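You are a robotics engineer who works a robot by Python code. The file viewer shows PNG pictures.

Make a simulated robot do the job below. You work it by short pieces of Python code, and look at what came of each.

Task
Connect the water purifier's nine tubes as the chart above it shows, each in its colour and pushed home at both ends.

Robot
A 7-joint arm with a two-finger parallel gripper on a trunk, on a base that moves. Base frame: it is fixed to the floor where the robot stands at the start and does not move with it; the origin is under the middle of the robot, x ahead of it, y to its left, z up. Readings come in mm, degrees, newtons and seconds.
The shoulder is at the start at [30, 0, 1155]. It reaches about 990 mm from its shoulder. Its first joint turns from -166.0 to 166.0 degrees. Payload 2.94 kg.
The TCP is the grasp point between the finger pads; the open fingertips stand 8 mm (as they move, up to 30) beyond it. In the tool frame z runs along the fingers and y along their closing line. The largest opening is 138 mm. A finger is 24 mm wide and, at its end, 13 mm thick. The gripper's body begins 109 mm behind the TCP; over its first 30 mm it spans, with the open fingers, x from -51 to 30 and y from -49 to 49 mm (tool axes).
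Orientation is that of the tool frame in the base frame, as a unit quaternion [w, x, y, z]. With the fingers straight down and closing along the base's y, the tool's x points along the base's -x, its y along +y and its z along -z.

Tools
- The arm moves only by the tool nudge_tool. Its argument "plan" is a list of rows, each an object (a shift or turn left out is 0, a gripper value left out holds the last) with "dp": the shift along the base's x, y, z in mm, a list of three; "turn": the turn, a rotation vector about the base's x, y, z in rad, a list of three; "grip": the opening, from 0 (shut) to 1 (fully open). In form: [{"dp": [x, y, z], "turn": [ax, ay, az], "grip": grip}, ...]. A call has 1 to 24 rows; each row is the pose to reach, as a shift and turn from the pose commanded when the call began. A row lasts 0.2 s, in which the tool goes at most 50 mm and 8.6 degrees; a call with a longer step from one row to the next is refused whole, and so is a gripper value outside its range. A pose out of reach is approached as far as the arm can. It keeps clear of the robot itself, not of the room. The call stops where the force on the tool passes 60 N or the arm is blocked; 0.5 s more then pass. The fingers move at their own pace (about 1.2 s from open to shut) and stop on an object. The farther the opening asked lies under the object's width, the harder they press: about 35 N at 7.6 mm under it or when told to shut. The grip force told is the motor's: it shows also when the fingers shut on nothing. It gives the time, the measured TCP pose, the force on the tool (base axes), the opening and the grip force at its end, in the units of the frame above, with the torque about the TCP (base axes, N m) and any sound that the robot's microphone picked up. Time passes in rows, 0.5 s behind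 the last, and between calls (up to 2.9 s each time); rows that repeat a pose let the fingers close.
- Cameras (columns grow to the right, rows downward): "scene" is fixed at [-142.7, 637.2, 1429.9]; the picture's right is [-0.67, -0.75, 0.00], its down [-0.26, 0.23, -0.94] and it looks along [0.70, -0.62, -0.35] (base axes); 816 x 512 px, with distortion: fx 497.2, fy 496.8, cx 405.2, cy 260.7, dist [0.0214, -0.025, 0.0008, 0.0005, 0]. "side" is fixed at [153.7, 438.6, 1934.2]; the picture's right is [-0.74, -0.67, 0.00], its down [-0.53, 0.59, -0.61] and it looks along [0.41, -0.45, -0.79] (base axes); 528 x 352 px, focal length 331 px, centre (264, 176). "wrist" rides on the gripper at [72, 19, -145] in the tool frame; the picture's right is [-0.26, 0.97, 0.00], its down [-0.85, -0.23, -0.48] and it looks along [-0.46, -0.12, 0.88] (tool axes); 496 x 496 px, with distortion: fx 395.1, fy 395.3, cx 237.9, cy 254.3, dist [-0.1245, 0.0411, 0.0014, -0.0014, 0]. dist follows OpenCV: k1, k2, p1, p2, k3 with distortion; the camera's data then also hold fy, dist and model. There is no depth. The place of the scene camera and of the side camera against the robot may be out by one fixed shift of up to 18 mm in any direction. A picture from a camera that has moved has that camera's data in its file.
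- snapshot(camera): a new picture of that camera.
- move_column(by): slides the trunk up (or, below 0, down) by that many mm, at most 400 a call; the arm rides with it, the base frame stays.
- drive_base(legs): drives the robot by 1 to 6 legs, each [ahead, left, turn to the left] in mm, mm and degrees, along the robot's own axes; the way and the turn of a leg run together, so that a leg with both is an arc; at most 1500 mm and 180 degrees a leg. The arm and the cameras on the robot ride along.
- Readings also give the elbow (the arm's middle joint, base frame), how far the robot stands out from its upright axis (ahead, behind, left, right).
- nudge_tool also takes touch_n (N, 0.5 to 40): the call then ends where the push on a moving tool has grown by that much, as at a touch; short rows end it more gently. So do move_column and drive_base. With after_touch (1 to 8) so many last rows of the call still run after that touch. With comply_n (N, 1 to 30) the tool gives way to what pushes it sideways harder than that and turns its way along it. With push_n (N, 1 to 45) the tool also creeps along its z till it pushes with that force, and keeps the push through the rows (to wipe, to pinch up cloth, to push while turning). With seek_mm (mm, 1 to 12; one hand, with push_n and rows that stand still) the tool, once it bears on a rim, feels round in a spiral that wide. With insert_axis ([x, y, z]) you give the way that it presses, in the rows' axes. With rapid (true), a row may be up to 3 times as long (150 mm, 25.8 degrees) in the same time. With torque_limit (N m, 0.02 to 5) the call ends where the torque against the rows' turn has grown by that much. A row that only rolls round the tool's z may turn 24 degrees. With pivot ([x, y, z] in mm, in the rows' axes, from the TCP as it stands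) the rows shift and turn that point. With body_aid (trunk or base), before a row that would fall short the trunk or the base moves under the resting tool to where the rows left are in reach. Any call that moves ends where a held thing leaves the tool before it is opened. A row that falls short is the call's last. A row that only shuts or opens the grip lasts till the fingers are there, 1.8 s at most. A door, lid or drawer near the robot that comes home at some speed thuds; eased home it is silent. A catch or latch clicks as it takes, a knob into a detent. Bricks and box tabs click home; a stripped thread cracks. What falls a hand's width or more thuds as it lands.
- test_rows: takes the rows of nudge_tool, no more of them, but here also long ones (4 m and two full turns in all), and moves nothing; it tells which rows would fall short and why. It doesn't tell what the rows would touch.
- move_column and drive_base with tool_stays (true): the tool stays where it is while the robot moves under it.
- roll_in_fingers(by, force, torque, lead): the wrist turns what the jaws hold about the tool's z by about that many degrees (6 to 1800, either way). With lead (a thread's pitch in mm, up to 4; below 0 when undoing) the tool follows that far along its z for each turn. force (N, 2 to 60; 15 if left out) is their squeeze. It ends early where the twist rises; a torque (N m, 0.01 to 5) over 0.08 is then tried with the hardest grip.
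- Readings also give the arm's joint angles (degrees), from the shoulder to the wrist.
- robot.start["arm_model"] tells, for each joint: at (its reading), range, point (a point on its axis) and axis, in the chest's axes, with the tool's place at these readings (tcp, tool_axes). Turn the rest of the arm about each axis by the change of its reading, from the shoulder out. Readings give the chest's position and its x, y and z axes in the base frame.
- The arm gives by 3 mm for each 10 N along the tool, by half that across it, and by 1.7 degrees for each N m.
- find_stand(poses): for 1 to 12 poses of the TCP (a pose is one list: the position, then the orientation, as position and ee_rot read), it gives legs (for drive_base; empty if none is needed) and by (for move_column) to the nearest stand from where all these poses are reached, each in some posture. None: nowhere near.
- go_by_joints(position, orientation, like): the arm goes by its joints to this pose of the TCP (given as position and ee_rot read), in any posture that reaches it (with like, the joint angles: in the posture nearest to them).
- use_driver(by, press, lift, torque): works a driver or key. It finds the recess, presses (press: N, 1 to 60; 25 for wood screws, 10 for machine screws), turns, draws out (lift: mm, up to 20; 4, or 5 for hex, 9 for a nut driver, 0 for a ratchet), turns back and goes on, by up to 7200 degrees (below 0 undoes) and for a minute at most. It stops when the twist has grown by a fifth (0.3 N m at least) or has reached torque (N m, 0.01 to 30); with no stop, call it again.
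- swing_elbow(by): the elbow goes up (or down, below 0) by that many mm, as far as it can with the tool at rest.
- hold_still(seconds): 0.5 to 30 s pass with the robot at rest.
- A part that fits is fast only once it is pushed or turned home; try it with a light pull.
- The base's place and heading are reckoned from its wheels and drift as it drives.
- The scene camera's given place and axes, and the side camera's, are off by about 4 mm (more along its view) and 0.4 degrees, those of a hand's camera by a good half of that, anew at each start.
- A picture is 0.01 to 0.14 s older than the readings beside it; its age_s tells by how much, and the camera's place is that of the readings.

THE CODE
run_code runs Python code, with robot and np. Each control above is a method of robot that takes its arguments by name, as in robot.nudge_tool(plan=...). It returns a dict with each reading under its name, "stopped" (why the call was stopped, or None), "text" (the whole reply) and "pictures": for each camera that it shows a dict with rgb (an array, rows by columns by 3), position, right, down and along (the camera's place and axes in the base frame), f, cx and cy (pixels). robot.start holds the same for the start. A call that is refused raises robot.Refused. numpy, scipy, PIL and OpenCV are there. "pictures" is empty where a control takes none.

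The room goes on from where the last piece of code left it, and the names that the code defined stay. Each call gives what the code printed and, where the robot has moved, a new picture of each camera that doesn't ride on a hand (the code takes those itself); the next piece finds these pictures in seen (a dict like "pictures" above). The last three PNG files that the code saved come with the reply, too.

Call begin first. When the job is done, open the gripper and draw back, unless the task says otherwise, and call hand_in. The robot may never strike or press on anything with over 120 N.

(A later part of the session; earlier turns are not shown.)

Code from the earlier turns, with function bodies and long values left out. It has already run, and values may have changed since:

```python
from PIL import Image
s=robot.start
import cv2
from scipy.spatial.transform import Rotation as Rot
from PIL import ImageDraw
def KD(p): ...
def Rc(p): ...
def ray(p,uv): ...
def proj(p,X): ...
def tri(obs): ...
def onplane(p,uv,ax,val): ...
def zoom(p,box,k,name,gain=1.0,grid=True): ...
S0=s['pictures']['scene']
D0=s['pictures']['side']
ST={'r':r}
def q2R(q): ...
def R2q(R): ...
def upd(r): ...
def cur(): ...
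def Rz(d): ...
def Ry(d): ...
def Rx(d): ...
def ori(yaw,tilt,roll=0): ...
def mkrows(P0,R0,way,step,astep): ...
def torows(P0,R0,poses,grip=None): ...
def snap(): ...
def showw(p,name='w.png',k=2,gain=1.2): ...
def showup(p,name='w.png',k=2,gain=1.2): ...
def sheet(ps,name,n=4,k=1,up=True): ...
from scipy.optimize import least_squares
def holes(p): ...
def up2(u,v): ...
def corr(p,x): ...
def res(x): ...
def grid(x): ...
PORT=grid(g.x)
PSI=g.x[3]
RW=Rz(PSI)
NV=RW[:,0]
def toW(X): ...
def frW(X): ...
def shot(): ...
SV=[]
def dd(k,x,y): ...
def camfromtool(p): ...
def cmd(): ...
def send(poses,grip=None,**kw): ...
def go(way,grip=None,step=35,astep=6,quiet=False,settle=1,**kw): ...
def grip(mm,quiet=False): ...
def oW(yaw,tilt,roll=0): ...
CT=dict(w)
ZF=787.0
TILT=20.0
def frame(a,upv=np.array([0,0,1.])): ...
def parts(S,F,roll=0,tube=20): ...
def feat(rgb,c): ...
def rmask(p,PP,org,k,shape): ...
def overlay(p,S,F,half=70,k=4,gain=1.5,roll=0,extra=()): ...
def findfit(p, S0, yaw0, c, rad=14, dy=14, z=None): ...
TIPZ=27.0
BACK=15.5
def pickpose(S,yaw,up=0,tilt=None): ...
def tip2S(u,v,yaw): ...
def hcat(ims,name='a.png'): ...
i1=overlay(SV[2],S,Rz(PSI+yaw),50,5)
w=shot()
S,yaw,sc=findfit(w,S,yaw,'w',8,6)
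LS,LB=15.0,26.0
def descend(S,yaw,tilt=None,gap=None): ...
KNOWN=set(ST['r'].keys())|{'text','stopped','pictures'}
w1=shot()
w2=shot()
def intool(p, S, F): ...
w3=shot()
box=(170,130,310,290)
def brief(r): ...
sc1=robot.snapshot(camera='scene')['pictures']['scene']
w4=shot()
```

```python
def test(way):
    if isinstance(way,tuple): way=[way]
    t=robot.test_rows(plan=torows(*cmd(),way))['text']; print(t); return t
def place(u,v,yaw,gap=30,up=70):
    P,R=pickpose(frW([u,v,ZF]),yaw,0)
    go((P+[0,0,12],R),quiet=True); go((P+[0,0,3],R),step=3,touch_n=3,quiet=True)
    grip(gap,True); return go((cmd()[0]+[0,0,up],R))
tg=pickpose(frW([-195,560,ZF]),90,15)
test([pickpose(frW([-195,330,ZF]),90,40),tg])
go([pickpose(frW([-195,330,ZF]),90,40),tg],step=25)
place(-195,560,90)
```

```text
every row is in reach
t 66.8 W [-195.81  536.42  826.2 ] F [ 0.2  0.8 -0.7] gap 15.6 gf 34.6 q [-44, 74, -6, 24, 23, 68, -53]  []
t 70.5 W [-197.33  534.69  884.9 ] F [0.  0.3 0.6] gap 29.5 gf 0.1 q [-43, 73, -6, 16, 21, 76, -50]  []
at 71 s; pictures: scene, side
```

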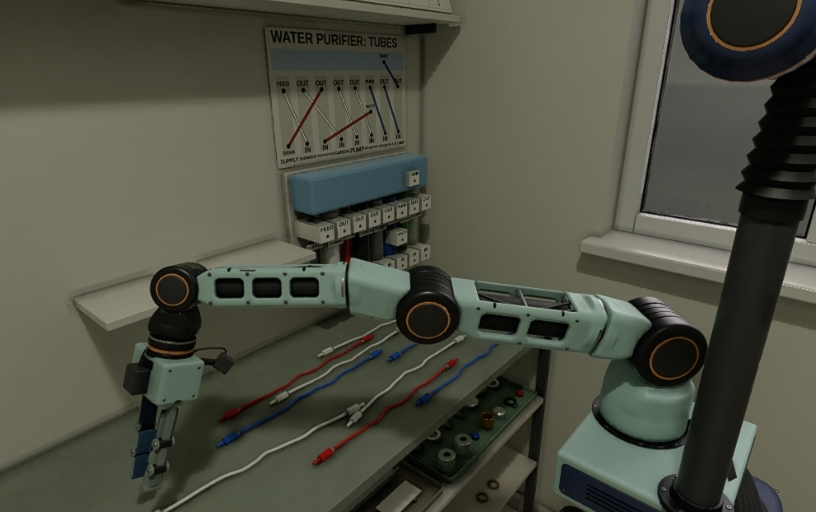

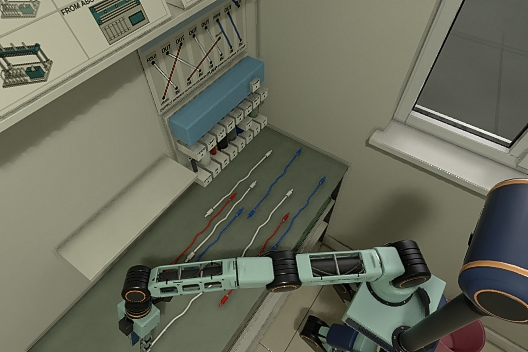

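```python
def travel(P,R,zsafe=None,grip=None,**kw):
    Pc,Rcur=cmd(); z=max(Pc[2],P[2]) if zsafe is None else zsafe
    way=[]
    if Pc[2]<z-1: way.append((np.array([Pc[0],Pc[1],z]),Rcur))
    # turn through yaw 0 (never across the back)
    y0=yawof(Rcur); y1=yawof(R)
    if abs(y0-y1)>120:
        Pm=(np.array([Pc[0],Pc[1],z])+np.array([P[0],P[1],z]))/2; way.append((Pm,oW((y0+y1)/2,TILT)))
    way.append((np.array([P[0],P[1],z]),R))
    if P[2]<z-1: way.append((np.array(P,float),R))
    return go(way,grip=grip,**kw)
def yawof(R):
    y=RW.T@R[:,1]; return np.degrees(np.arctan2(-y[0],y[1]))
HAND={}
def hover(S,yaw,c,gap=32,zsafe=900,rad=14,dy=14,tilt=None):
    P,R=pickpose(S,yaw,40,tilt); r=travel(P,R,max(zsafe,cmd()[0][2]),grip=gap/138,quiet=True,settle=2)
    w=shot(); S2,y2,sc=findfit(w,S,yaw,c,rad,dy); print('found',toW(S2),y2,round(sc,2),'moved',np.linalg.norm((S2-S)[:2]).round(1),'q',[int(x) for x in w['q']])
    HAND.update(S=S2,yaw=y2,c=c,sc=sc,w=w,tilt=tilt)
    return overlay(w,S2,Rz(PSI+y2),60,4)
def take(lift=20):
    S,yaw,c,tilt=HAND['S'],HAND['yaw'],HAND['c'],HAND['tilt']
    r=descend(S,yaw,tilt)
    dz=cur()[0][2]-pickpose(S,yaw,0,tilt)[0][2]
    if dz>3.5: print('EARLY TOUCH'); return zoom(shot(),(150,110,330,290),3,None,1.5)
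    if r['stopped']: go((cmd()[0]+[0,0,0.8],cmd()[1]),quiet=True)
    else: go((cmd()[0]+[0,0,4.5],cmd()[1]),quiet=True); print('no touch')
    r=grip(0,True); w=shot(); HAND['wg']=w
    go((cmd()[0]+[0,0,lift],cmd()[1])); w=shot(); HAND['wl']=w
    return zoom(w,(180,150,300,270),4,None,1.6)
i1=hover(tip2S(-293,316,90),90,'r')
assert HAND['sc']>0.3
i2=take()
go([pickpose(frW([-325,400,ZF]),95,25),pickpose(frW([-335,620,ZF]),90,20)],step=25); place(-335,620,90)
i3=hover(tip2S(-269,163,100),100,'w')
hcat([i1,i2,i3,zoom(HAND['w'],(0,0,496,496),1,None,1.3)])
```

```text
Traceback (most recent call last):
  File "code16", line 31, in <module>
    i1=hover(tip2S(-293,316,90),90,'r')
  File "code16", line 18, in hover
    w=shot(); S2,y2,sc=findfit(w,S,yaw,c,rad,dy); print('found',toW(S2),y2,round(sc,2),'moved',np.linalg.norm((S2-S)[:2]).round(1),'q',[int(x) for x in w['q']])
                       ~~~~~~~^^^^^^^^^^^^^^^^^^
  File "code12", line 41, in findfit
    M=rmask(p,use,lo,k,(wh[1]*k,wh[0]*k)); T=M-cv2.GaussianBlur(M,(0,0),2.5*k)
  File "code12", line 17, in rmask
    M=np.zeros(shape,np.uint8)
numpy._core._exceptions._ArrayMemoryError: Unable to allocate 12.4 PiB for an array with shape (411691839, 33951495) and data type uint8
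at 71 s; pictures: scene, side
```

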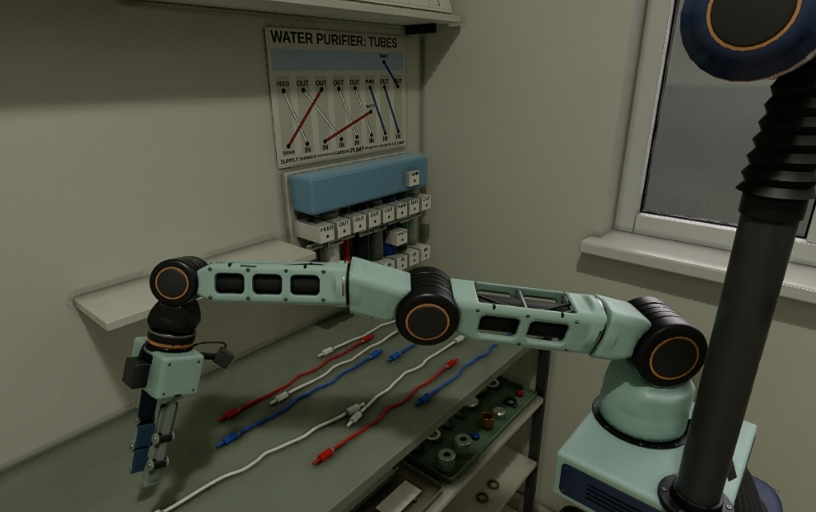

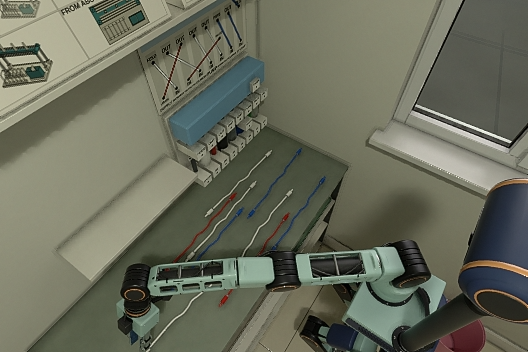

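```python
print(ST['r']['text']); print(toW(cmd()[0]))
```

```text
clock: 71.4
position: [552.5, 535.2, 893.7]
ee_rot: [-0.118, 0.736, -0.653, -0.133]
force: [-0.8, 0.4, -0.3]
torque: [-0.04, -0.01, 0.04]
finger_gap: 32.3
gripper_force: 0.4
joint angles: [-43.7, 73.9, -8.1, 14.1, 23.2, 78.6, -49.6]
elbow: [338.9, 173.9, 1102.3]
out of reach, approached as far as the arm can: row 1 (row 1: the arm is stretched; short by 6.0 mm and 0.0 degrees)
joints allow a turn about the tool's z of: [220.0, -120.0]
trunk travel left (down, up): [-256.0, 198.0]
robot x, y, heading: [79.9, -98.6, 6.7]
stands out: [597.0, 283.0, 594.0, 283.0]
chest position: [78.2, -98.9, 1033.7]
chest axes: [[0.9928, 0.1195, 0.0], [-0.1195, 0.9928, 0.0], [0.0, 0.0, 1.0]]
[-198.3   534.21  893.7 ]
at 71 s; pictures: none, as the robot has not moved
```

```python
class Short(Exception): pass
def send(poses,grip=None,**kw):
    P0,R0=cmd()
    r=upd(robot.nudge_tool(plan=torows(P0,R0,poses,grip),**kw))
    Pm,Rm=cur(); P1,R1=poses[-1]
    short='out of reach' in r['text']
    if short or r['stopped'] or np.linalg.norm(Pm-P1)>15 or 'push_n' in kw or 'comply_n' in kw: ST['cmd']=(Pm,Rm)
    else: ST['cmd']=(np.array(P1,float),R1)
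    if short: raise Short(r['text'])
    if r['stopped'] and not kw: raise Short(r['text'])
    return r
go((frW([-240,450,895]),oW(90,TILT)))
i1=hover(tip2S(-293,316,90),90,'r')
assert HAND['sc']>0.3
i2=take()
go([pickpose(frW([-325,400,ZF]),95,25),pickpose(frW([-335,610,ZF]),90,20)],step=25); place(-335,610,90)
i3=hover(tip2S(-269,163,100),100,'w')
hcat([i1,i2,i3,zoom(HAND['w'],(0,0,496,496),1,None,1.3)])
```

```text
t 72.8 W [-239.58  450.62  896.3 ] F [-1.  -0.5  0.9] gap 32.3 gf 0.0 q [-42, 46, -5, 66, 24, 56, -62]  []
found [-295.65  297.91  787.  ] 90.0 0.59 moved 4.1 q [-30, 30, -4, 105, 32, 40, -87]
t 77.5 W [-293.6   273.99  810.8 ] F [ 0.4 -1.   0.9] gap 32.3 gf 0.1 q [-28, 33, -1, 107, 34, 35, -91] STOP:stopped in row 6: the force on the tool changed by as much a []
touch dz 0.5 xy err [1.93 1.06]
t 79.5 W [-293.99  274.14  831.4 ] F [0.2 1.  0.1] gap 15.2 gf 35.3 q [-29, 31, -2, 106, 33, 37, -89]  []
t 83.0 W [-336.57  586.32  831.4 ] F [ 0.5 -0.3  0.2] gap 15.2 gf 34.6 q [-58, 56, -9, 58, 24, 50, -48]  []
t 86.3 W [-334.43  584.13  885.3 ] F [ 0.2 -0.3  0.7] gap 29.6 gf 0.1 q [-58, 53, -9, 56, 22, 56, -46]  []
found [-252.18  162.08  787.  ] 93.5 0.25 moved 19.8 q [-15, 29, -9, 106, 32, 50, -114]
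at 90 s; pictures: scene, side, a.png
```

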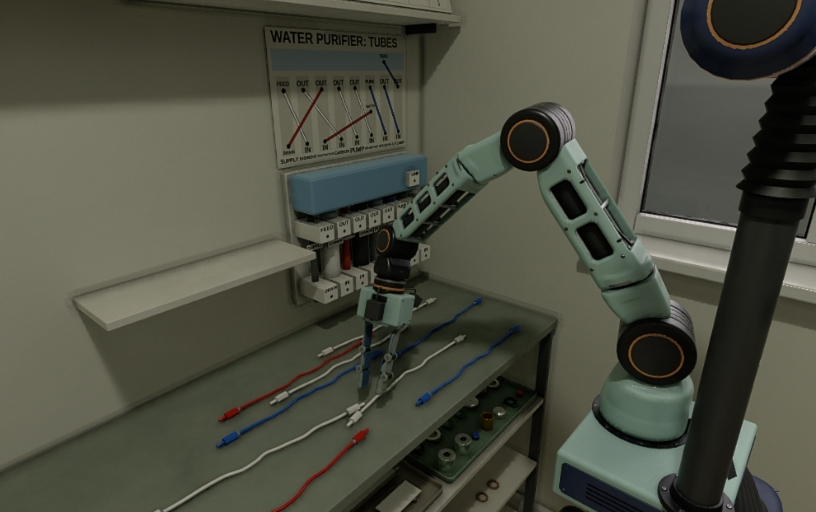

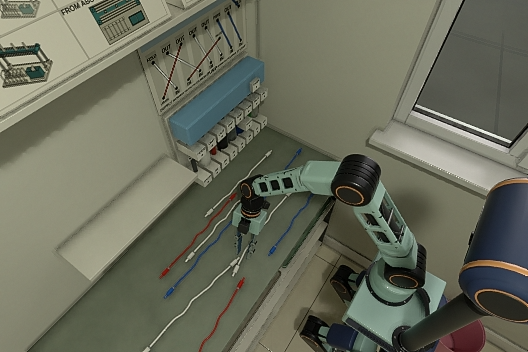

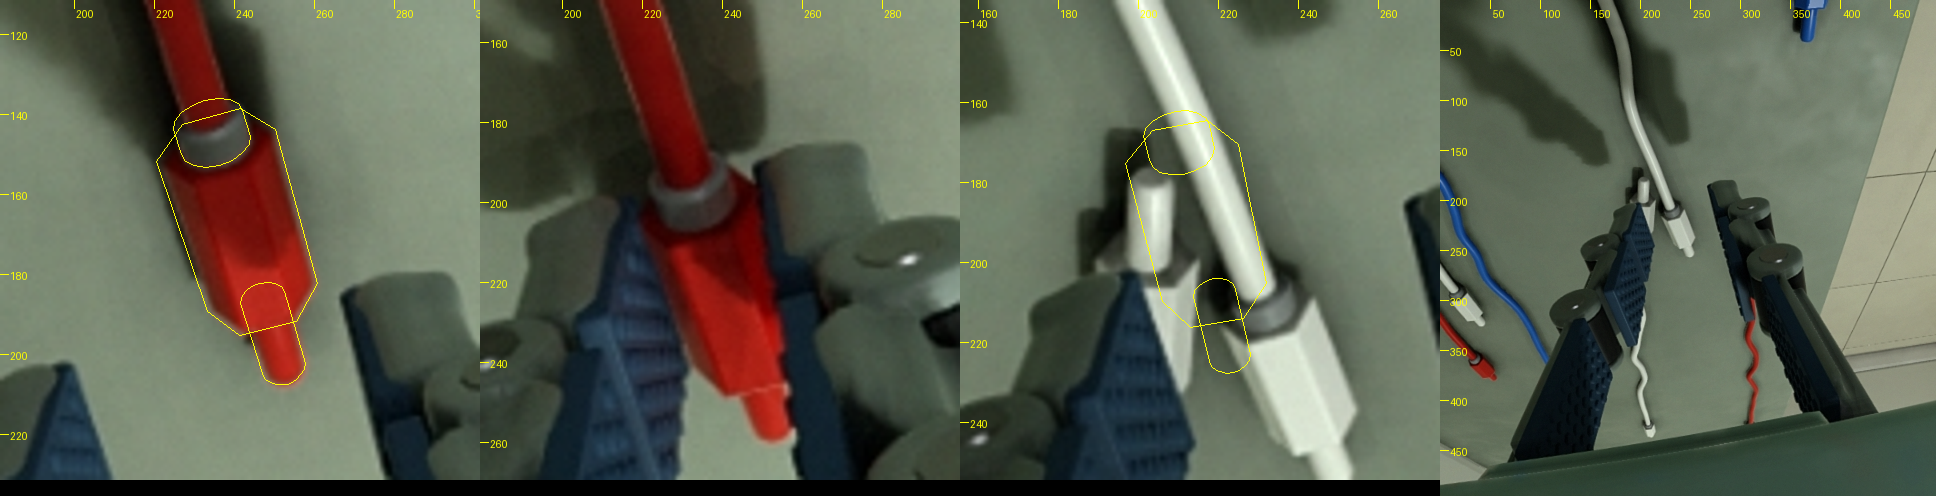

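```python
sc=seen['scene']; sd=seen['side']
# rough refit of the fixed cameras from known points
known=[(PORT['T0'],(327.5,236)),(PORT['B0'],(331.5,296)),(PORT['B7'],(426,255.5)),(PORT['K'],(414.2,180.3)),(PORT['W'],(402,239.3)),(PORT['T7'],(426.2,204.5)),
 (frW([-329,-371,787]),(519,326)),(frW([-295.6,312.5,787]),(313,463.5)),(frW([-55,-361,787]),(436.5,298.5)),(frW([-329.6,72,787]),(415.5,404.5)),(frW([-221,183,787]),(339,411)),(frW([-30,78,787]),(317,356))]
f=least_squares(lambda x:np.concatenate([proj(corr(S0,x),X)[0]-uv for X,uv in known]+[x[:3]/0.007*.5,x[3:]/20*.5]),np.zeros(6),x_scale=[.003]*3+[1]*3); print(np.degrees(f.x[:3]),f.x[3:],f.fun.round(1)); XS=f.x
def zz(x,y): return (100+x/4-.5,y/4-.5)
known2=[(PORT['K'],zz(625,345)),(PORT['B0'],zz(429,727)),(PORT['T0'],zz(406,622)),(PORT['B7'],zz(657,494)),(frW([-329,-371,787]),zz(899,707)),(frW([-295.6,312.5,787]),zz(478,1225)),(frW([-55,-361,787]),zz(688,601)),(frW([-329.6,72,787]),zz(675,1022)),(frW([-221,183,787]),zz(504,1055)),(frW([-30,78,787]),zz(421,866))]
f=least_squares(lambda x:np.concatenate([proj(corr(D0,x),X)[0]-uv for X,uv in known2]+[x[:3]/0.007*.5,x[3:]/20*.5]),np.zeros(6),x_scale=[.003]*3+[1]*3); print(np.degrees(f.x[:3]),f.x[3:],f.fun.round(1)); XD=f.x
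def fixed(name):
    return corr(robot.snapshot(camera=name)['pictures'][name],XS if name=='scene' else XD)
def topview(ps,name='a.png',vr=(-520,660),ur=(-420,100),k=1.3,z=785,gain=1.5):
    # columns: v from left (+) to right (-); rows: wall at the top
    vs=np.arange(vr[1],vr[0],-1/k); us=np.arange(ur[1],ur[0],-1/k); U,V=np.meshgrid(us,vs,indexing='ij')
    X=frW(np.c_[U.ravel(),V.ravel(),np.full(U.size,z)]); outs=[]
    for p in ps:
        K,D=KD(p); c=(X-p['position'])@Rc(p); n=c[:,:2]/c[:,2:]; r2=(n**2).sum(1); k1,k2,p1,p2,k3=D
        rad=1+k1*r2+k2*r2*r2; x=n[:,0]*rad+2*p1*n[:,0]*n[:,1]+p2*(r2+2*n[:,0]**2); y=n[:,1]*rad+p1*(r2+2*n[:,1]**2)+2*p2*n[:,0]*n[:,1]
        mx=(x*K[0,0]+K[0,2]); my=(y*K[1,1]+K[1,2]); mx[(c[:,2]<1)|(r2>1.5)]=-9
        a=cv2.remap(p['rgb'],mx.reshape(U.shape).astype(np.float32),my.reshape(U.shape).astype(np.float32),cv2.INTER_CUBIC)
        im=Image.fromarray(np.clip(a*gain,0,255).astype(np.uint8)); d=ImageDraw.Draw(im)
        for v in range(-500,700,50):
            for u in range(-400,100,50):
                x,y=(vr[1]-v)*k,(ur[1]-u)*k; d.line([(x-2,y),(x+2,y)],fill='yellow'); d.line([(x,y-2),(x,y+2)],fill='yellow')
            d.text(((vr[1]-v)*k-8,2),str(v),fill='yellow')
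        for u in range(-400,100,50): d.text((2,(ur[1]-u)*k-5),str(u),fill='yellow')
        outs.append(im)
    o=Image.new('RGB',(outs[0].width,outs[0].height*len(outs)))
    for i,im in enumerate(outs): o.paste(im,(0,i*im.height))
    if name: o.save(name)
    return o
topview([corr(sc,XS),corr(sd,XD)])
```

```text
[-0.46  0.5   0.31] [-13.58  -1.03   2.9 ] [-0.4  0.2 -0.7  0.4 -0.3 -0.1  0.5  0.1  0.1  0.3  0.2  0.4  0.9 -0.4 -0.   0.3 -0.6 -0.  -0.1  0.6  0.  -1.3  0.4 -0.4 -0.6  0.6  0.4 -0.3 -0.   0.1]
[-0.49  0.42  0.34] [-8.18  0.83  5.95] [-0.3  0.3  0.5  0.1  0.1 -0.4 -0.1  0.8  1.1 -0.7 -0.2  0.1 -0.2  0.1 -0.4  0.2  0.1 -0.3 -0.5 -0.2 -0.6  0.5  0.4 -0.2  0.   0.1]
at 90 s; pictures: a.png
```

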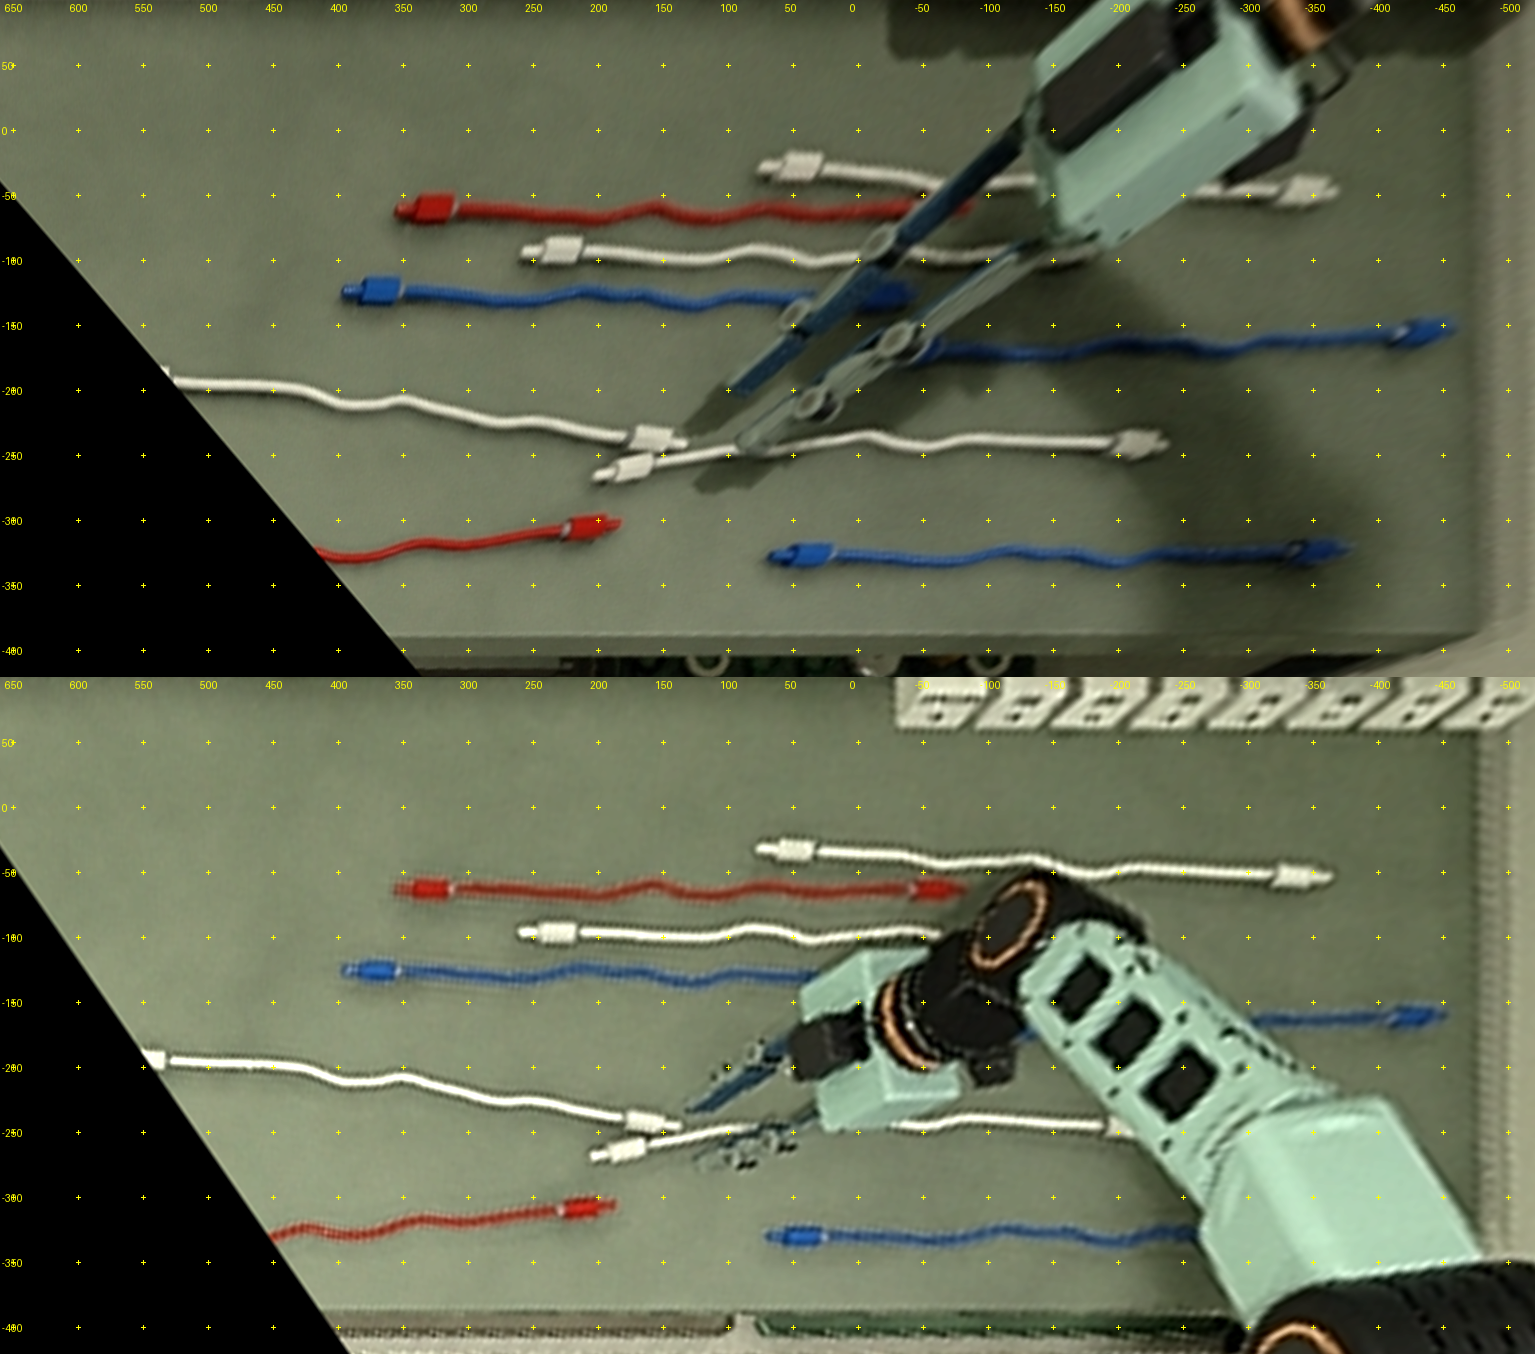

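```python
Sc,Dc=corr(S0,XS),corr(D0,XD)
def edge_from(planeobs,ptobs):
    p,a,b=planeobs; o,d1=ray(p,a); _,d2=ray(p,b); n=np.cross(d1,d2)
    o2,d=ray(*ptobs); return toW(o2+d*((o-o2)@n)/(d@n))
for uv in [(460,22),(300,8)]: print('shelf edge',edge_from((Dc,(0,131),(200,3)),(Sc,uv)))
print('chart top',[toW(o+d*((frW([95,0,0])-o)@NV)/(d@NV)) for o,d in [ray(Sc,(264,26)),ray(Sc,(406,35))]])
print('tank',tri([(Sc,(312,181)),(Dc,zz(352,515))])[0].round(0),toW(tri([(Sc,(312,181)),(Dc,zz(352,515))])[0]),toW(tri([(Sc,(427,157)),(Dc,zz(655,253))])[0]))
print('low shelf',toW(tri([(Sc,(315,253)),(Dc,zz(388,697))])[0]))
i1=hover(tip2S(-245,-238,-90),-90,'w')
hcat([i1,zoom(HAND['w'],(0,0,496,496),1,None,1.3)])
```

```text
shelf edge [  -7.07 -506.26 1548.61]
shelf edge [ -13.33   43.42 1540.1 ]
chart top [array([  95.  ,   53.16, 1513.36]), array([  95.  , -400.12, 1516.06])]
tank [ 829.   50. 1195.] [  15.58   18.64 1195.45] [  14.44 -396.61 1197.06]
low shelf [ -31.09   63.59 1046.23]
found [-246.25 -216.33  787.  ] -93.0 0.61 moved 6.8 q [-37, 47, -62, 105, 31, 46, 54]
at 98 s; pictures: scene, side, a.png
```

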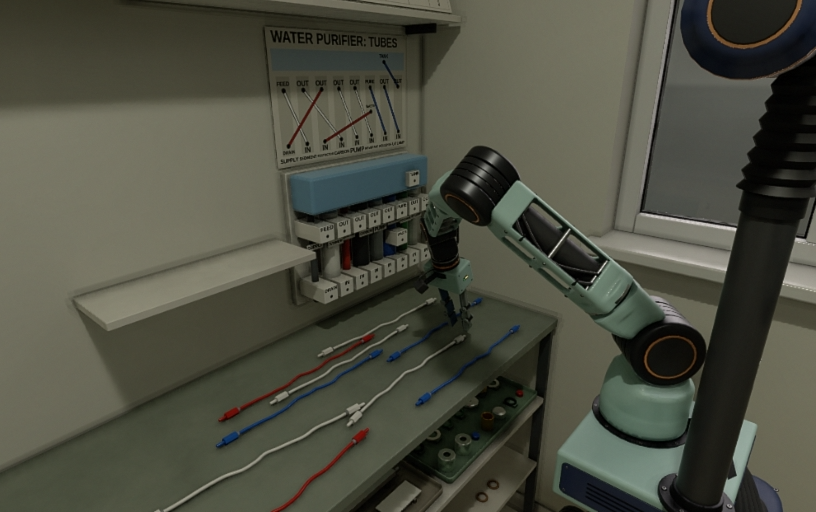

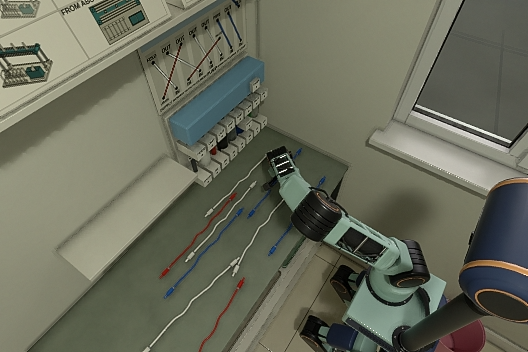

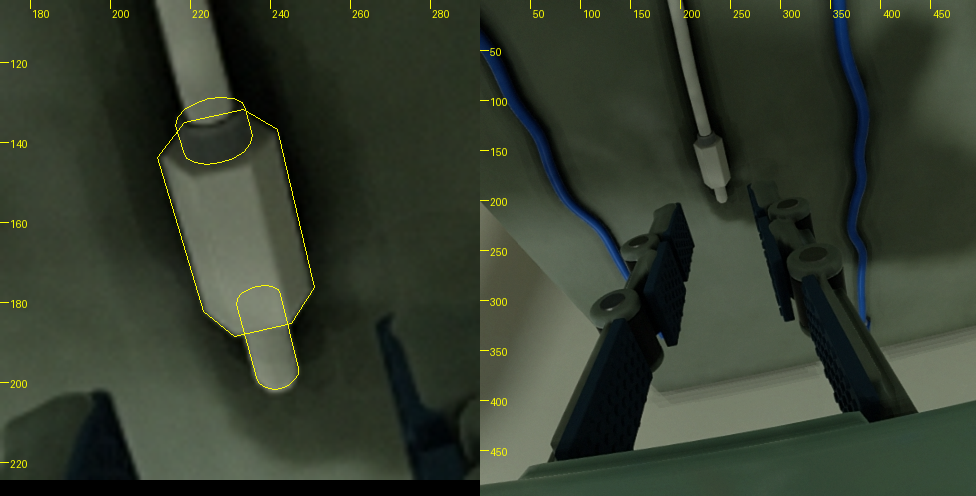

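```python
i2=take()
go([(frW([-246,-270,850]),oW(-90,TILT)),(frW([-250,-250,1000]),oW(-90,TILT)),(frW([-260,-130,1230]),oW(-90,TILT))],step=20)
upd(robot.hold_still(seconds=2))
sc=fixed('scene'); sd=fixed('side')
hcat([i2,zoom(sc,(280,100,560,440),3,None,1.4),zoom(shot(),(180,150,300,270),4,None,1.6)])
```

```text
t 101.7 W [-244.01 -192.07  811.8 ] F [-0.3  0.1  0.8] gap 31.5 gf 0.0 q [-35, 52, -60, 105, 36, 44, 55] STOP:stopped in row 7: the force on the tool changed by as much a []
touch dz 1.5 xy err [ 0.99 -0.32]
t 103.6 W [-245.14 -192.23  833.  ] F [-0.  -0.3 -0.3] gap 15.2 gf 34.8 q [-37, 50, -62, 105, 34, 46, 56]  []
t 109.5 W [-260.87 -130.68 1230.9 ] F [ 0.4 -0.6  0.1] gap 15.2 gf 35.2 q [-45, 31, -83, 62, 14, 100, 61]  []
at 112 s; pictures: scene, side, a.png
```

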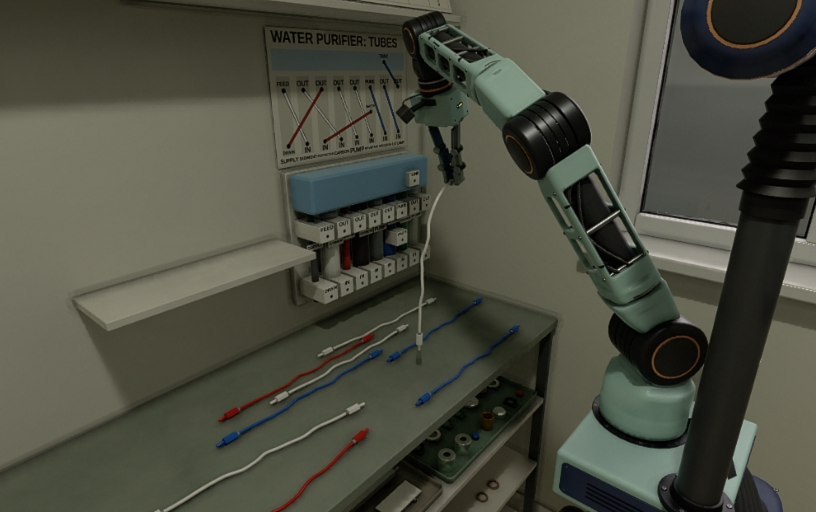

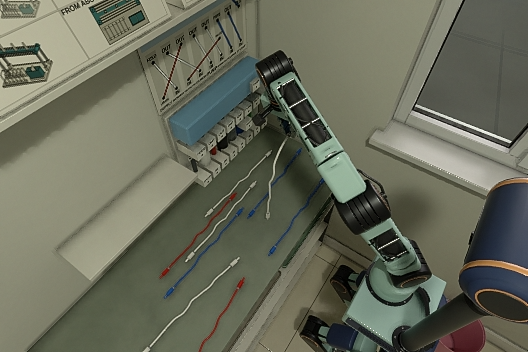

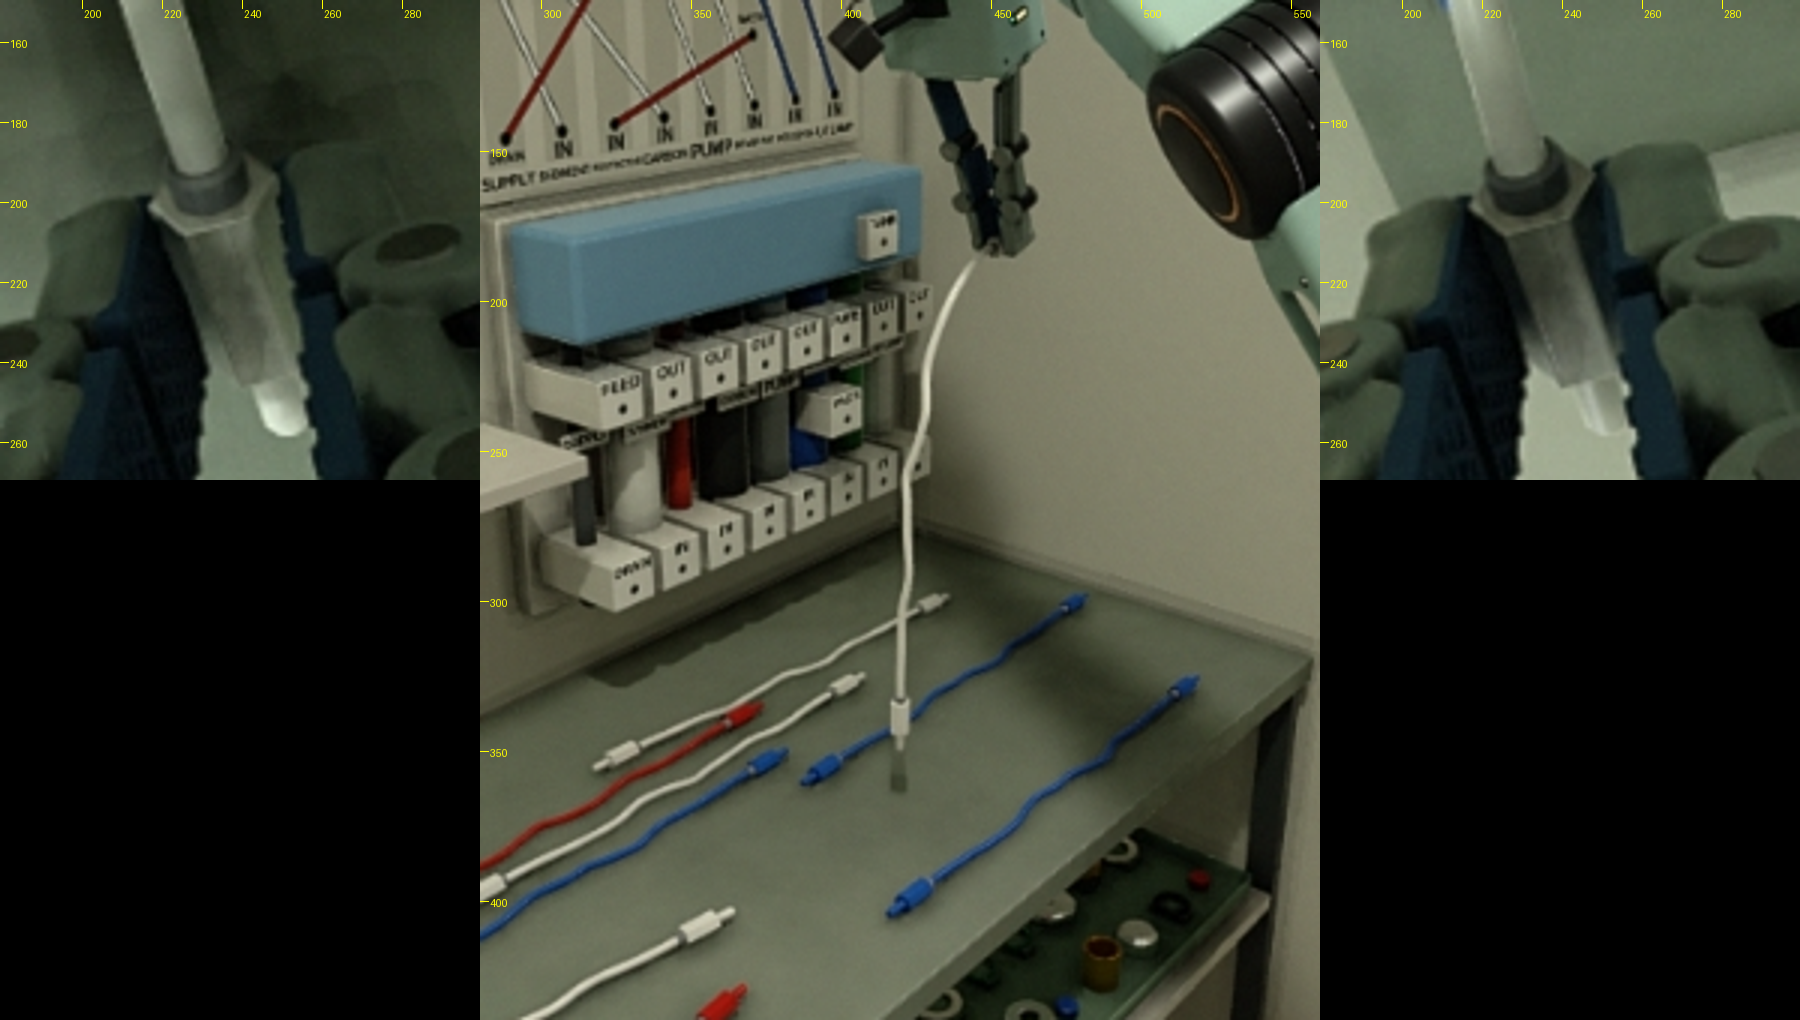

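```python
X,e=tri([(sc,(419.3,349)),(sd,(268.5,220))]); print('tail',toW(X),e)
def lay(tail,head_end,yaw_end,yaw0=None,zh=1215,n=8,off=112,pause=1.5):
    # tail: (u,v) where the hanging tip shall land; head_end: TCP (work frame) at the end
    tail=np.array(tail,float); he=np.array(head_end,float); d=he[:2]-tail; d/=np.linalg.norm(d)
    y0=np.degrees(np.arctan2(d[1],d[0])) if yaw0 is None else yaw0
    h0=tail+off*np.array([np.cos(np.radians(y0)),np.sin(np.radians(y0))])
    travel(frW([*h0,zh]),oW(y0,TILT),step=20,astep=5,quiet=True); upd(robot.hold_still(seconds=pause))
    way=[]
    for i in range(1,n+1):
        t=i/n; way.append((frW([*(h0+(he[:2]-h0)*t),zh+(he[2]-zh)*(0.75*t+0.25*t*t)]),oW(y0+(yaw_end-y0)*t,TILT)))
    return go(way,step=16)
lay((-272,70),(-268,470,850),90)
place(-268,505,90)
go((frW([-300,-330,950]),oW(0,TILT)))
topview([fixed('scene'),fixed('side')])
```

```text
tail [-268.85  -17.76  854.17] [1.6, 1.6]
Traceback (most recent call last):
  File "code22", line 13, in <module>
    lay((-272,70),(-268,470,850),90)
    ~~~^^^^^^^^^^^^^^^^^^^^^^^^^^^^^
  File "code22", line 12, in lay
    return go(way,step=16)
  File "code10", line 17, in go
    r=send(chunk,grip,**kw)
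  File "code18", line 10, in send
    if short: raise Short(r['text'])
              ^^^^^^^^^^^^^^^^^^^^^^
Short: clock: 125.7
position: [508.4, 309.6, 1066.8]
ee_rot: [-0.118, 0.735, -0.655, -0.128]
force: [0.8, 0.2, -1.2]
torque: [0.01, 0.0, -0.02]
finger_gap: 15.2
gripper_force: 34.4
joint angles: [-163.9, -50.9, -90.5, 79.9, -43.4, 77.5, -24.4]
elbow: [385.5, -105.2, 1263.3]
out of reach, approached as far as the arm can: row 16 (row 16: joint 1 at its end (1 is at the shoulder); short by 15.0 mm and 0.0 degrees)
joints allow a turn about the tool's z of: [200.0, -150.0]
trunk travel left (down, up): [-257.0, 197.0]
robot x, y, heading: [79.8, -98.6, 6.7]
stands out: [523.0, 283.0, 374.0, 283.0]
chest position: [78.4, -98.7, 1037.6]
chest axes: [[0.9928, 0.1195, 0.0003], [-0.1195, 0.9928, -0.0001], [-0.0003, 0.0, 1.0]]
at 126 s; pictures: scene, side
```

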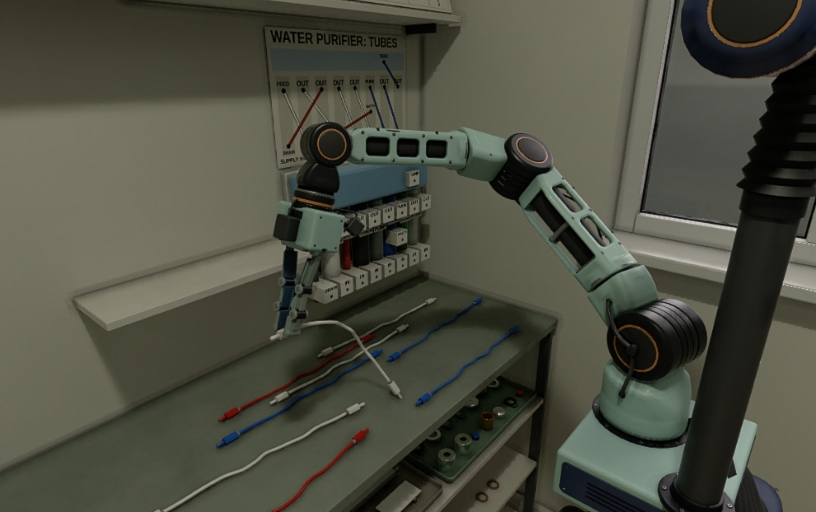

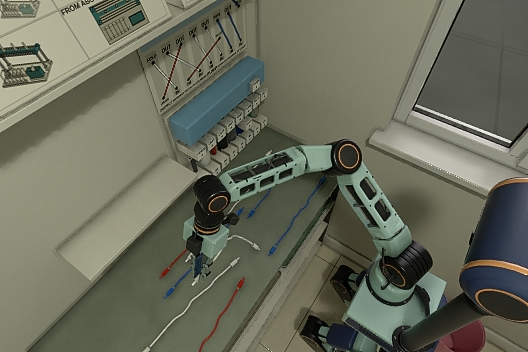

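```python
AM=s['arm_model']
def fk(q,chest=None,full=False):
    r=ST['r']; cp=np.array(r['chest position']); ca=np.array(r['chest axes']).T
    R=np.eye(3); t=np.zeros(3); pts=[]
    for i in range(7):
        p=np.array(AM['point'][i]); a=np.array(AM['axis'][i]); a=a/np.linalg.norm(a)
        pts.append(R@p+t)
        Ri=Rot.from_rotvec(a*np.radians(q[i]-AM['at'][i])).as_matrix()
        t=t+R@(p-Ri@p); R=R@Ri
    P=cp+ca@(R@np.array(AM['tcp'])+t); Rt=ca@R@np.array(AM['tool_axes']).T
    if full: return P,Rt,[cp+ca@x for x in pts]
    return P,Rt
print(fk(ST['r']['joint angles'])[0],cur()[0])
LIM=np.array(AM['range'])
def ik(P,R,q0,w=0.05,q3=None):
    def f(q):
        p,r=fk(q); e=[(p-P),300*Rot.from_matrix(r@R.T).as_rotvec(),w*(q-q0)*0.2]
        if q3 is not None: e.append([q[2]-q3])
        return np.concatenate(e)
    o=least_squares(f,np.clip(np.array(q0,float),LIM[:,0]+1,LIM[:,1]-1),bounds=(LIM[:,0],LIM[:,1])); return o.x,np.linalg.norm(o.fun[:6])
go([(frW([-275,200,1200]),oW(90,TILT)),(frW([-380,-30,1230]),oW(45,TILT))],step=20)
q=np.array(ST['r']['joint angles']); print(q, toW(ST['r']['elbow']))
qn,e=ik(*cur(),np.array([0,10,0,90,10,70,-45.]),q3=0); print(qn,e)
for t in np.linspace(0,1,7):
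    P,R,pts=fk(q+(qn-q)*t,full=True); print(toW(P),toW(pts[3]))
```

```text
[ 509.49  308.69 1066.67] [ 508.4  309.6 1066.8]
t 131.5 W [-381.    -30.67 1229.3 ] F [-0.4 -0.9  0.4] gap 15.2 gf 34.8 q [-89, -44, -45, 95, -30, 95, -6]  []
[-89.6 -44.5 -45.   95.4 -30.7  95.5  -6.7] [-696.29 -272.23 1311.  ]
[ 12.38 -15.07  -0.    95.54  16.8   88.86 -56.82] 0.0010503532310198354
[-380.81  -31.21 1229.94] [-696.29 -270.72 1310.79]
[-413.8   -41.27 1256.71] [-761.15 -240.36 1331.77]
[-435.02  -36.71 1270.43] [-806.28 -193.54 1349.93]
[-440.52  -25.92 1272.04] [-828.26 -139.51 1365.2 ]
[-430.65  -17.34 1263.59] [-827.54  -87.8  1377.54]
[-409.05  -17.59 1248.12] [-808.1   -46.71 1386.97]
[-381.    -30.67 1229.3 ] [-776.69  -22.12 1393.54]
at 132 s; pictures: scene, side
```

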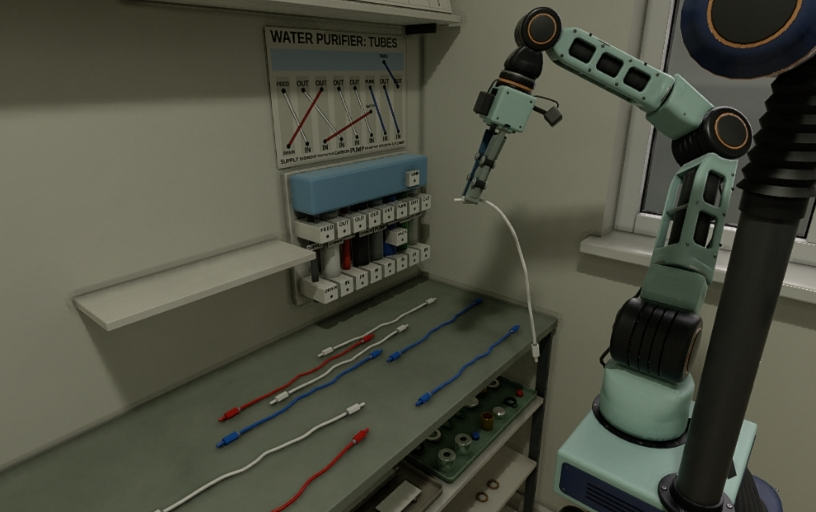

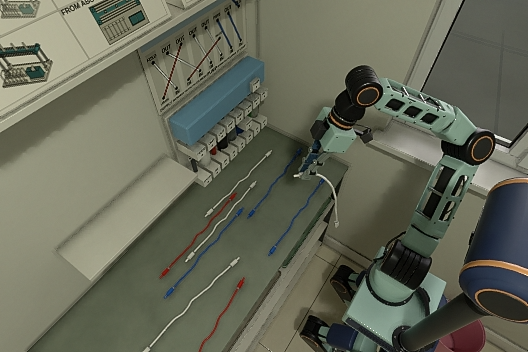

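```python
def byjoints(P,R,like):
    r=upd(robot.go_by_joints(position=[float(x) for x in P],orientation=R2q(R),like=[float(x) for x in like])); ST['cmd']=(np.array(P,float),R); brief(r); return r
P,R=frW([-290,0,1230]),oW(45,TILT)
qn,e=ik(P,R,np.array([0,10,0,90,10,70,-45.]),q3=0); print(qn,e)
byjoints(P,R,qn)
r=upd(robot.move_column(by=70,tool_stays=True)); brief(r); ST['cmd']=cur()
lay((-272,70),(-268,460,860),90,zh=1180)
place(-268,505,90)
go((frW([-270,300,900]),oW(90,TILT)))
go((frW([-250,-300,950]),oW(0,TILT)))
topview([fixed('scene'),fixed('side')])
```

```text
[  4.49  -1.85  -0.    82.98  15.19  85.79 -49.17] 0.0005686363516663104
t 138.2 W [-289.29   -1.21 1230.4 ] F [ 0.3 -0.  -0.5] gap 15.2 gf 34.9 q [0, -1, -4, 82, 15, 85, -49]  []
t 140.0 W [-290.09   -1.11 1229.6 ] F [-0.2 -0.2 -1.2] gap 15.2 gf 34.7 q [3, -3, 0, 96, 15, 74, -52]  []
t 152.3 W [-267.02  459.22  859.3 ] F [0.1 0.4 0.2] gap 15.2 gf 34.6 q [-34, 52, 12, 75, 7, 39, -54]  []
t 156.3 W [-266.4   481.72  884.3 ] F [ 0.5  0.2 -0.6] gap 29.6 gf 0.1 q [-36, 52, 12, 70, 6, 44, -51]  []
t 158.0 W [-270.15  301.67  902.4 ] F [ 0.1 -0.5  0.8] gap 29.6 gf 0.0 q [-15, 36, 17, 99, 11, 36, -70]  []
t 162.2 W [-250.95 -297.43  949.  ] F [0.4 1.1 0.2] gap 29.6 gf 0.1 q [27, 24, -8, 108, 27, 33, -56]  []
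at 162 s; pictures: scene, side, a.png
```

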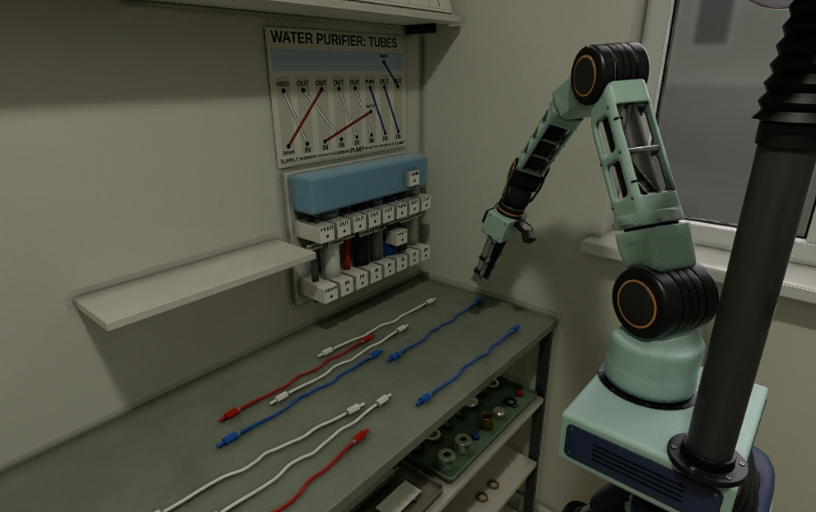

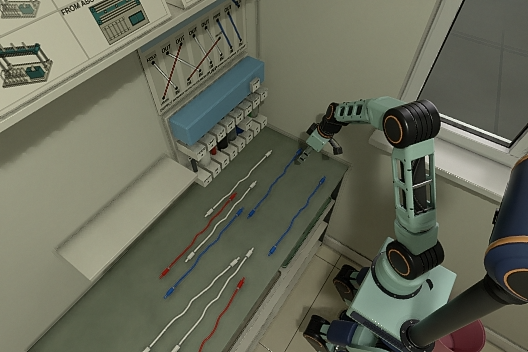

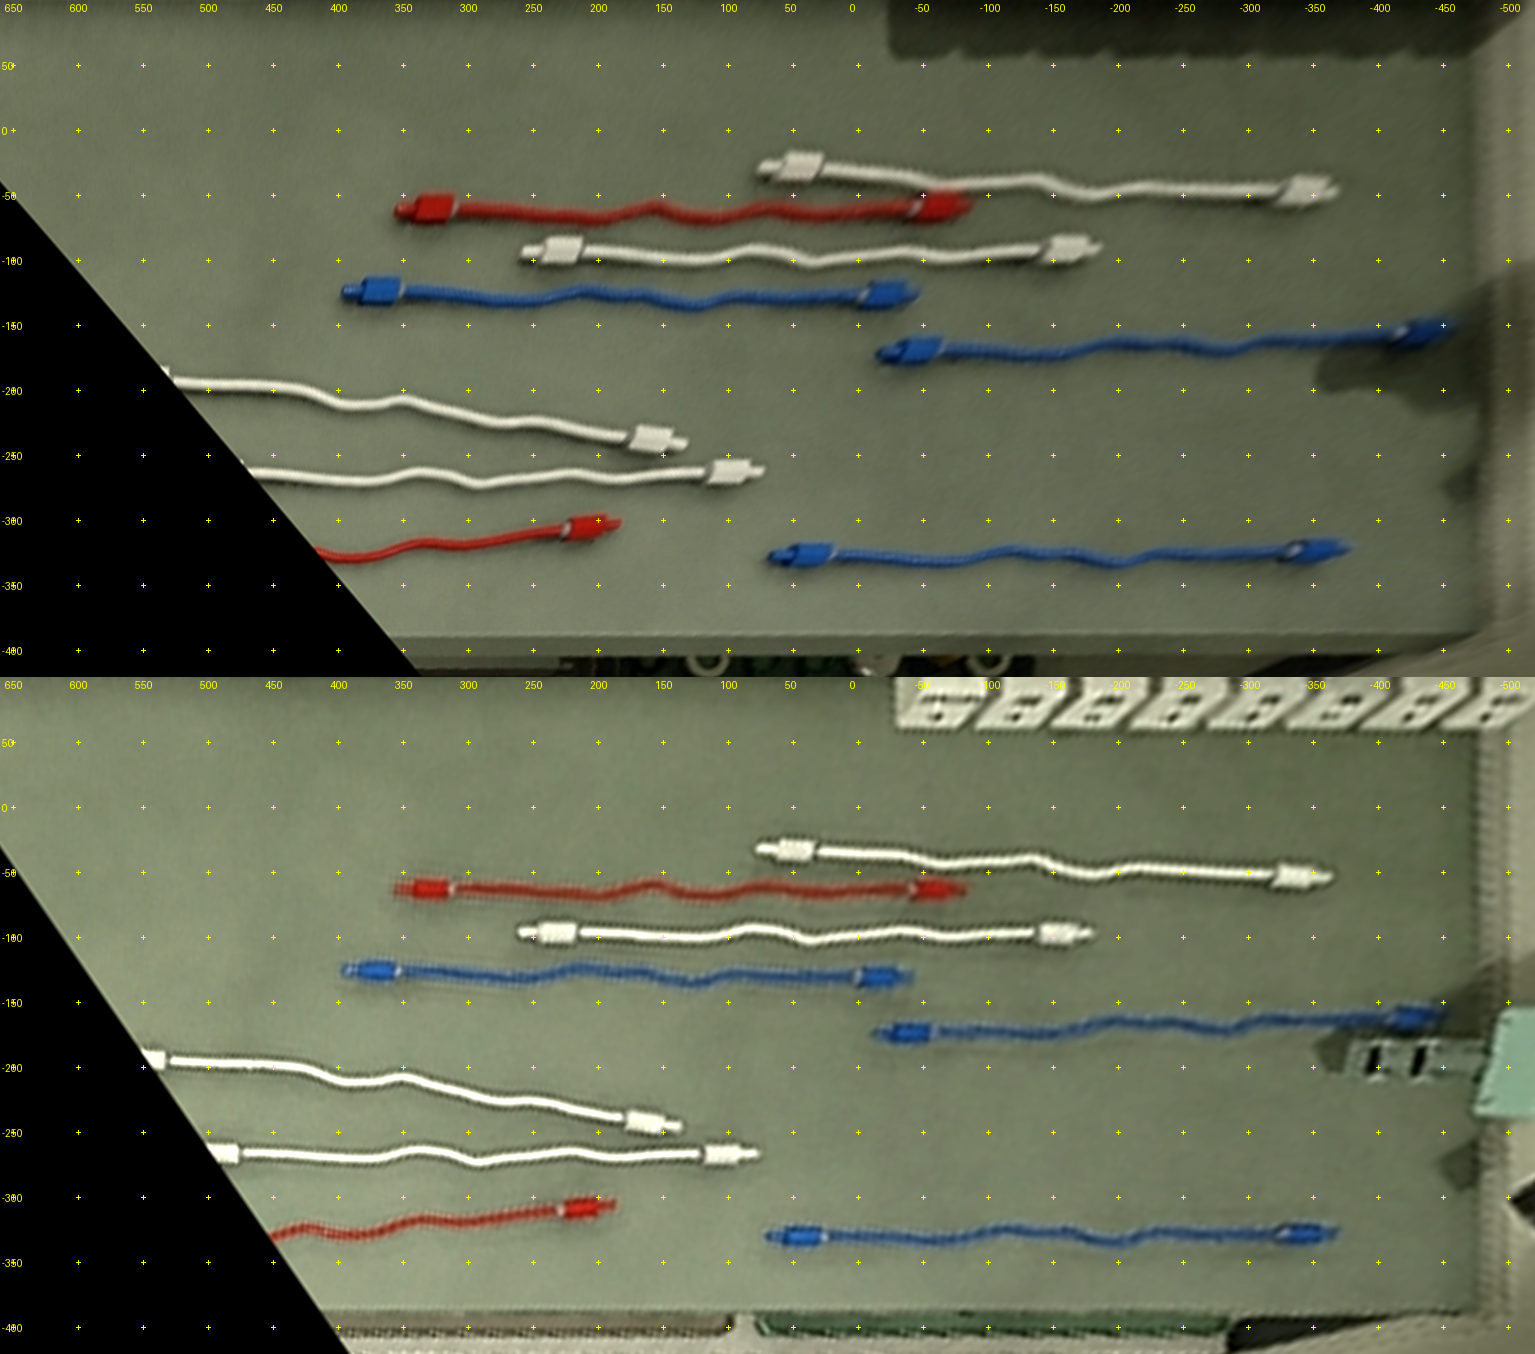

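```python
def tippose(u,v,up,yaw=0,tilt=22):
    R=oW(yaw,tilt); C=frW([u,v,780+12*np.sin(np.radians(tilt))+up]); return C-R[:,2]*TIPZ,R
go([tippose(-90,-328,70),tippose(-24,-328,30)],grip=0.0)
w=shot()
r=go(tippose(-24,-328,3.0),step=4,touch_n=3)
r=go(tippose(-84,-328,3.0),step=5,touch_n=6)
go([tippose(-76,-328,10),tippose(-110,-328,90)],grip=32/138)
w2=shot()
hcat([zoom(w,(0,0,496,496),1,None,1.5),zoom(w2,(0,0,496,496),1,None,1.5),topview([w2],None,vr=(-480,-150),ur=(-260,0),k=2,z=787)])
```

```text
t 164.4 W [ -33.19 -326.6   839.6 ] F [-0.3  0.   0.4] gap 0.0 gf 28.2 q [21, 62, -10, 58, 27, 42, -42]  []
t 166.1 W [ -33.12 -326.91  812.3 ] F [-0.2 -0.1  0. ] gap 0.0 gf 27.9 q [21, 65, -9, 58, 28, 39, -43]  []
t 169.2 W [ -92.91 -327.84  812.8 ] F [0.4 0.3 0.1] gap 0.0 gf 27.6 q [25, 56, -5, 76, 29, 31, -51]  []
t 170.4 W [-119.75 -327.28  900.2 ] F [-0.7  0.4  0.2] gap 32.3 gf 0.1 q [24, 45, -8, 82, 29, 36, -51]  []
at 170 s; pictures: scene, side, a.png
```

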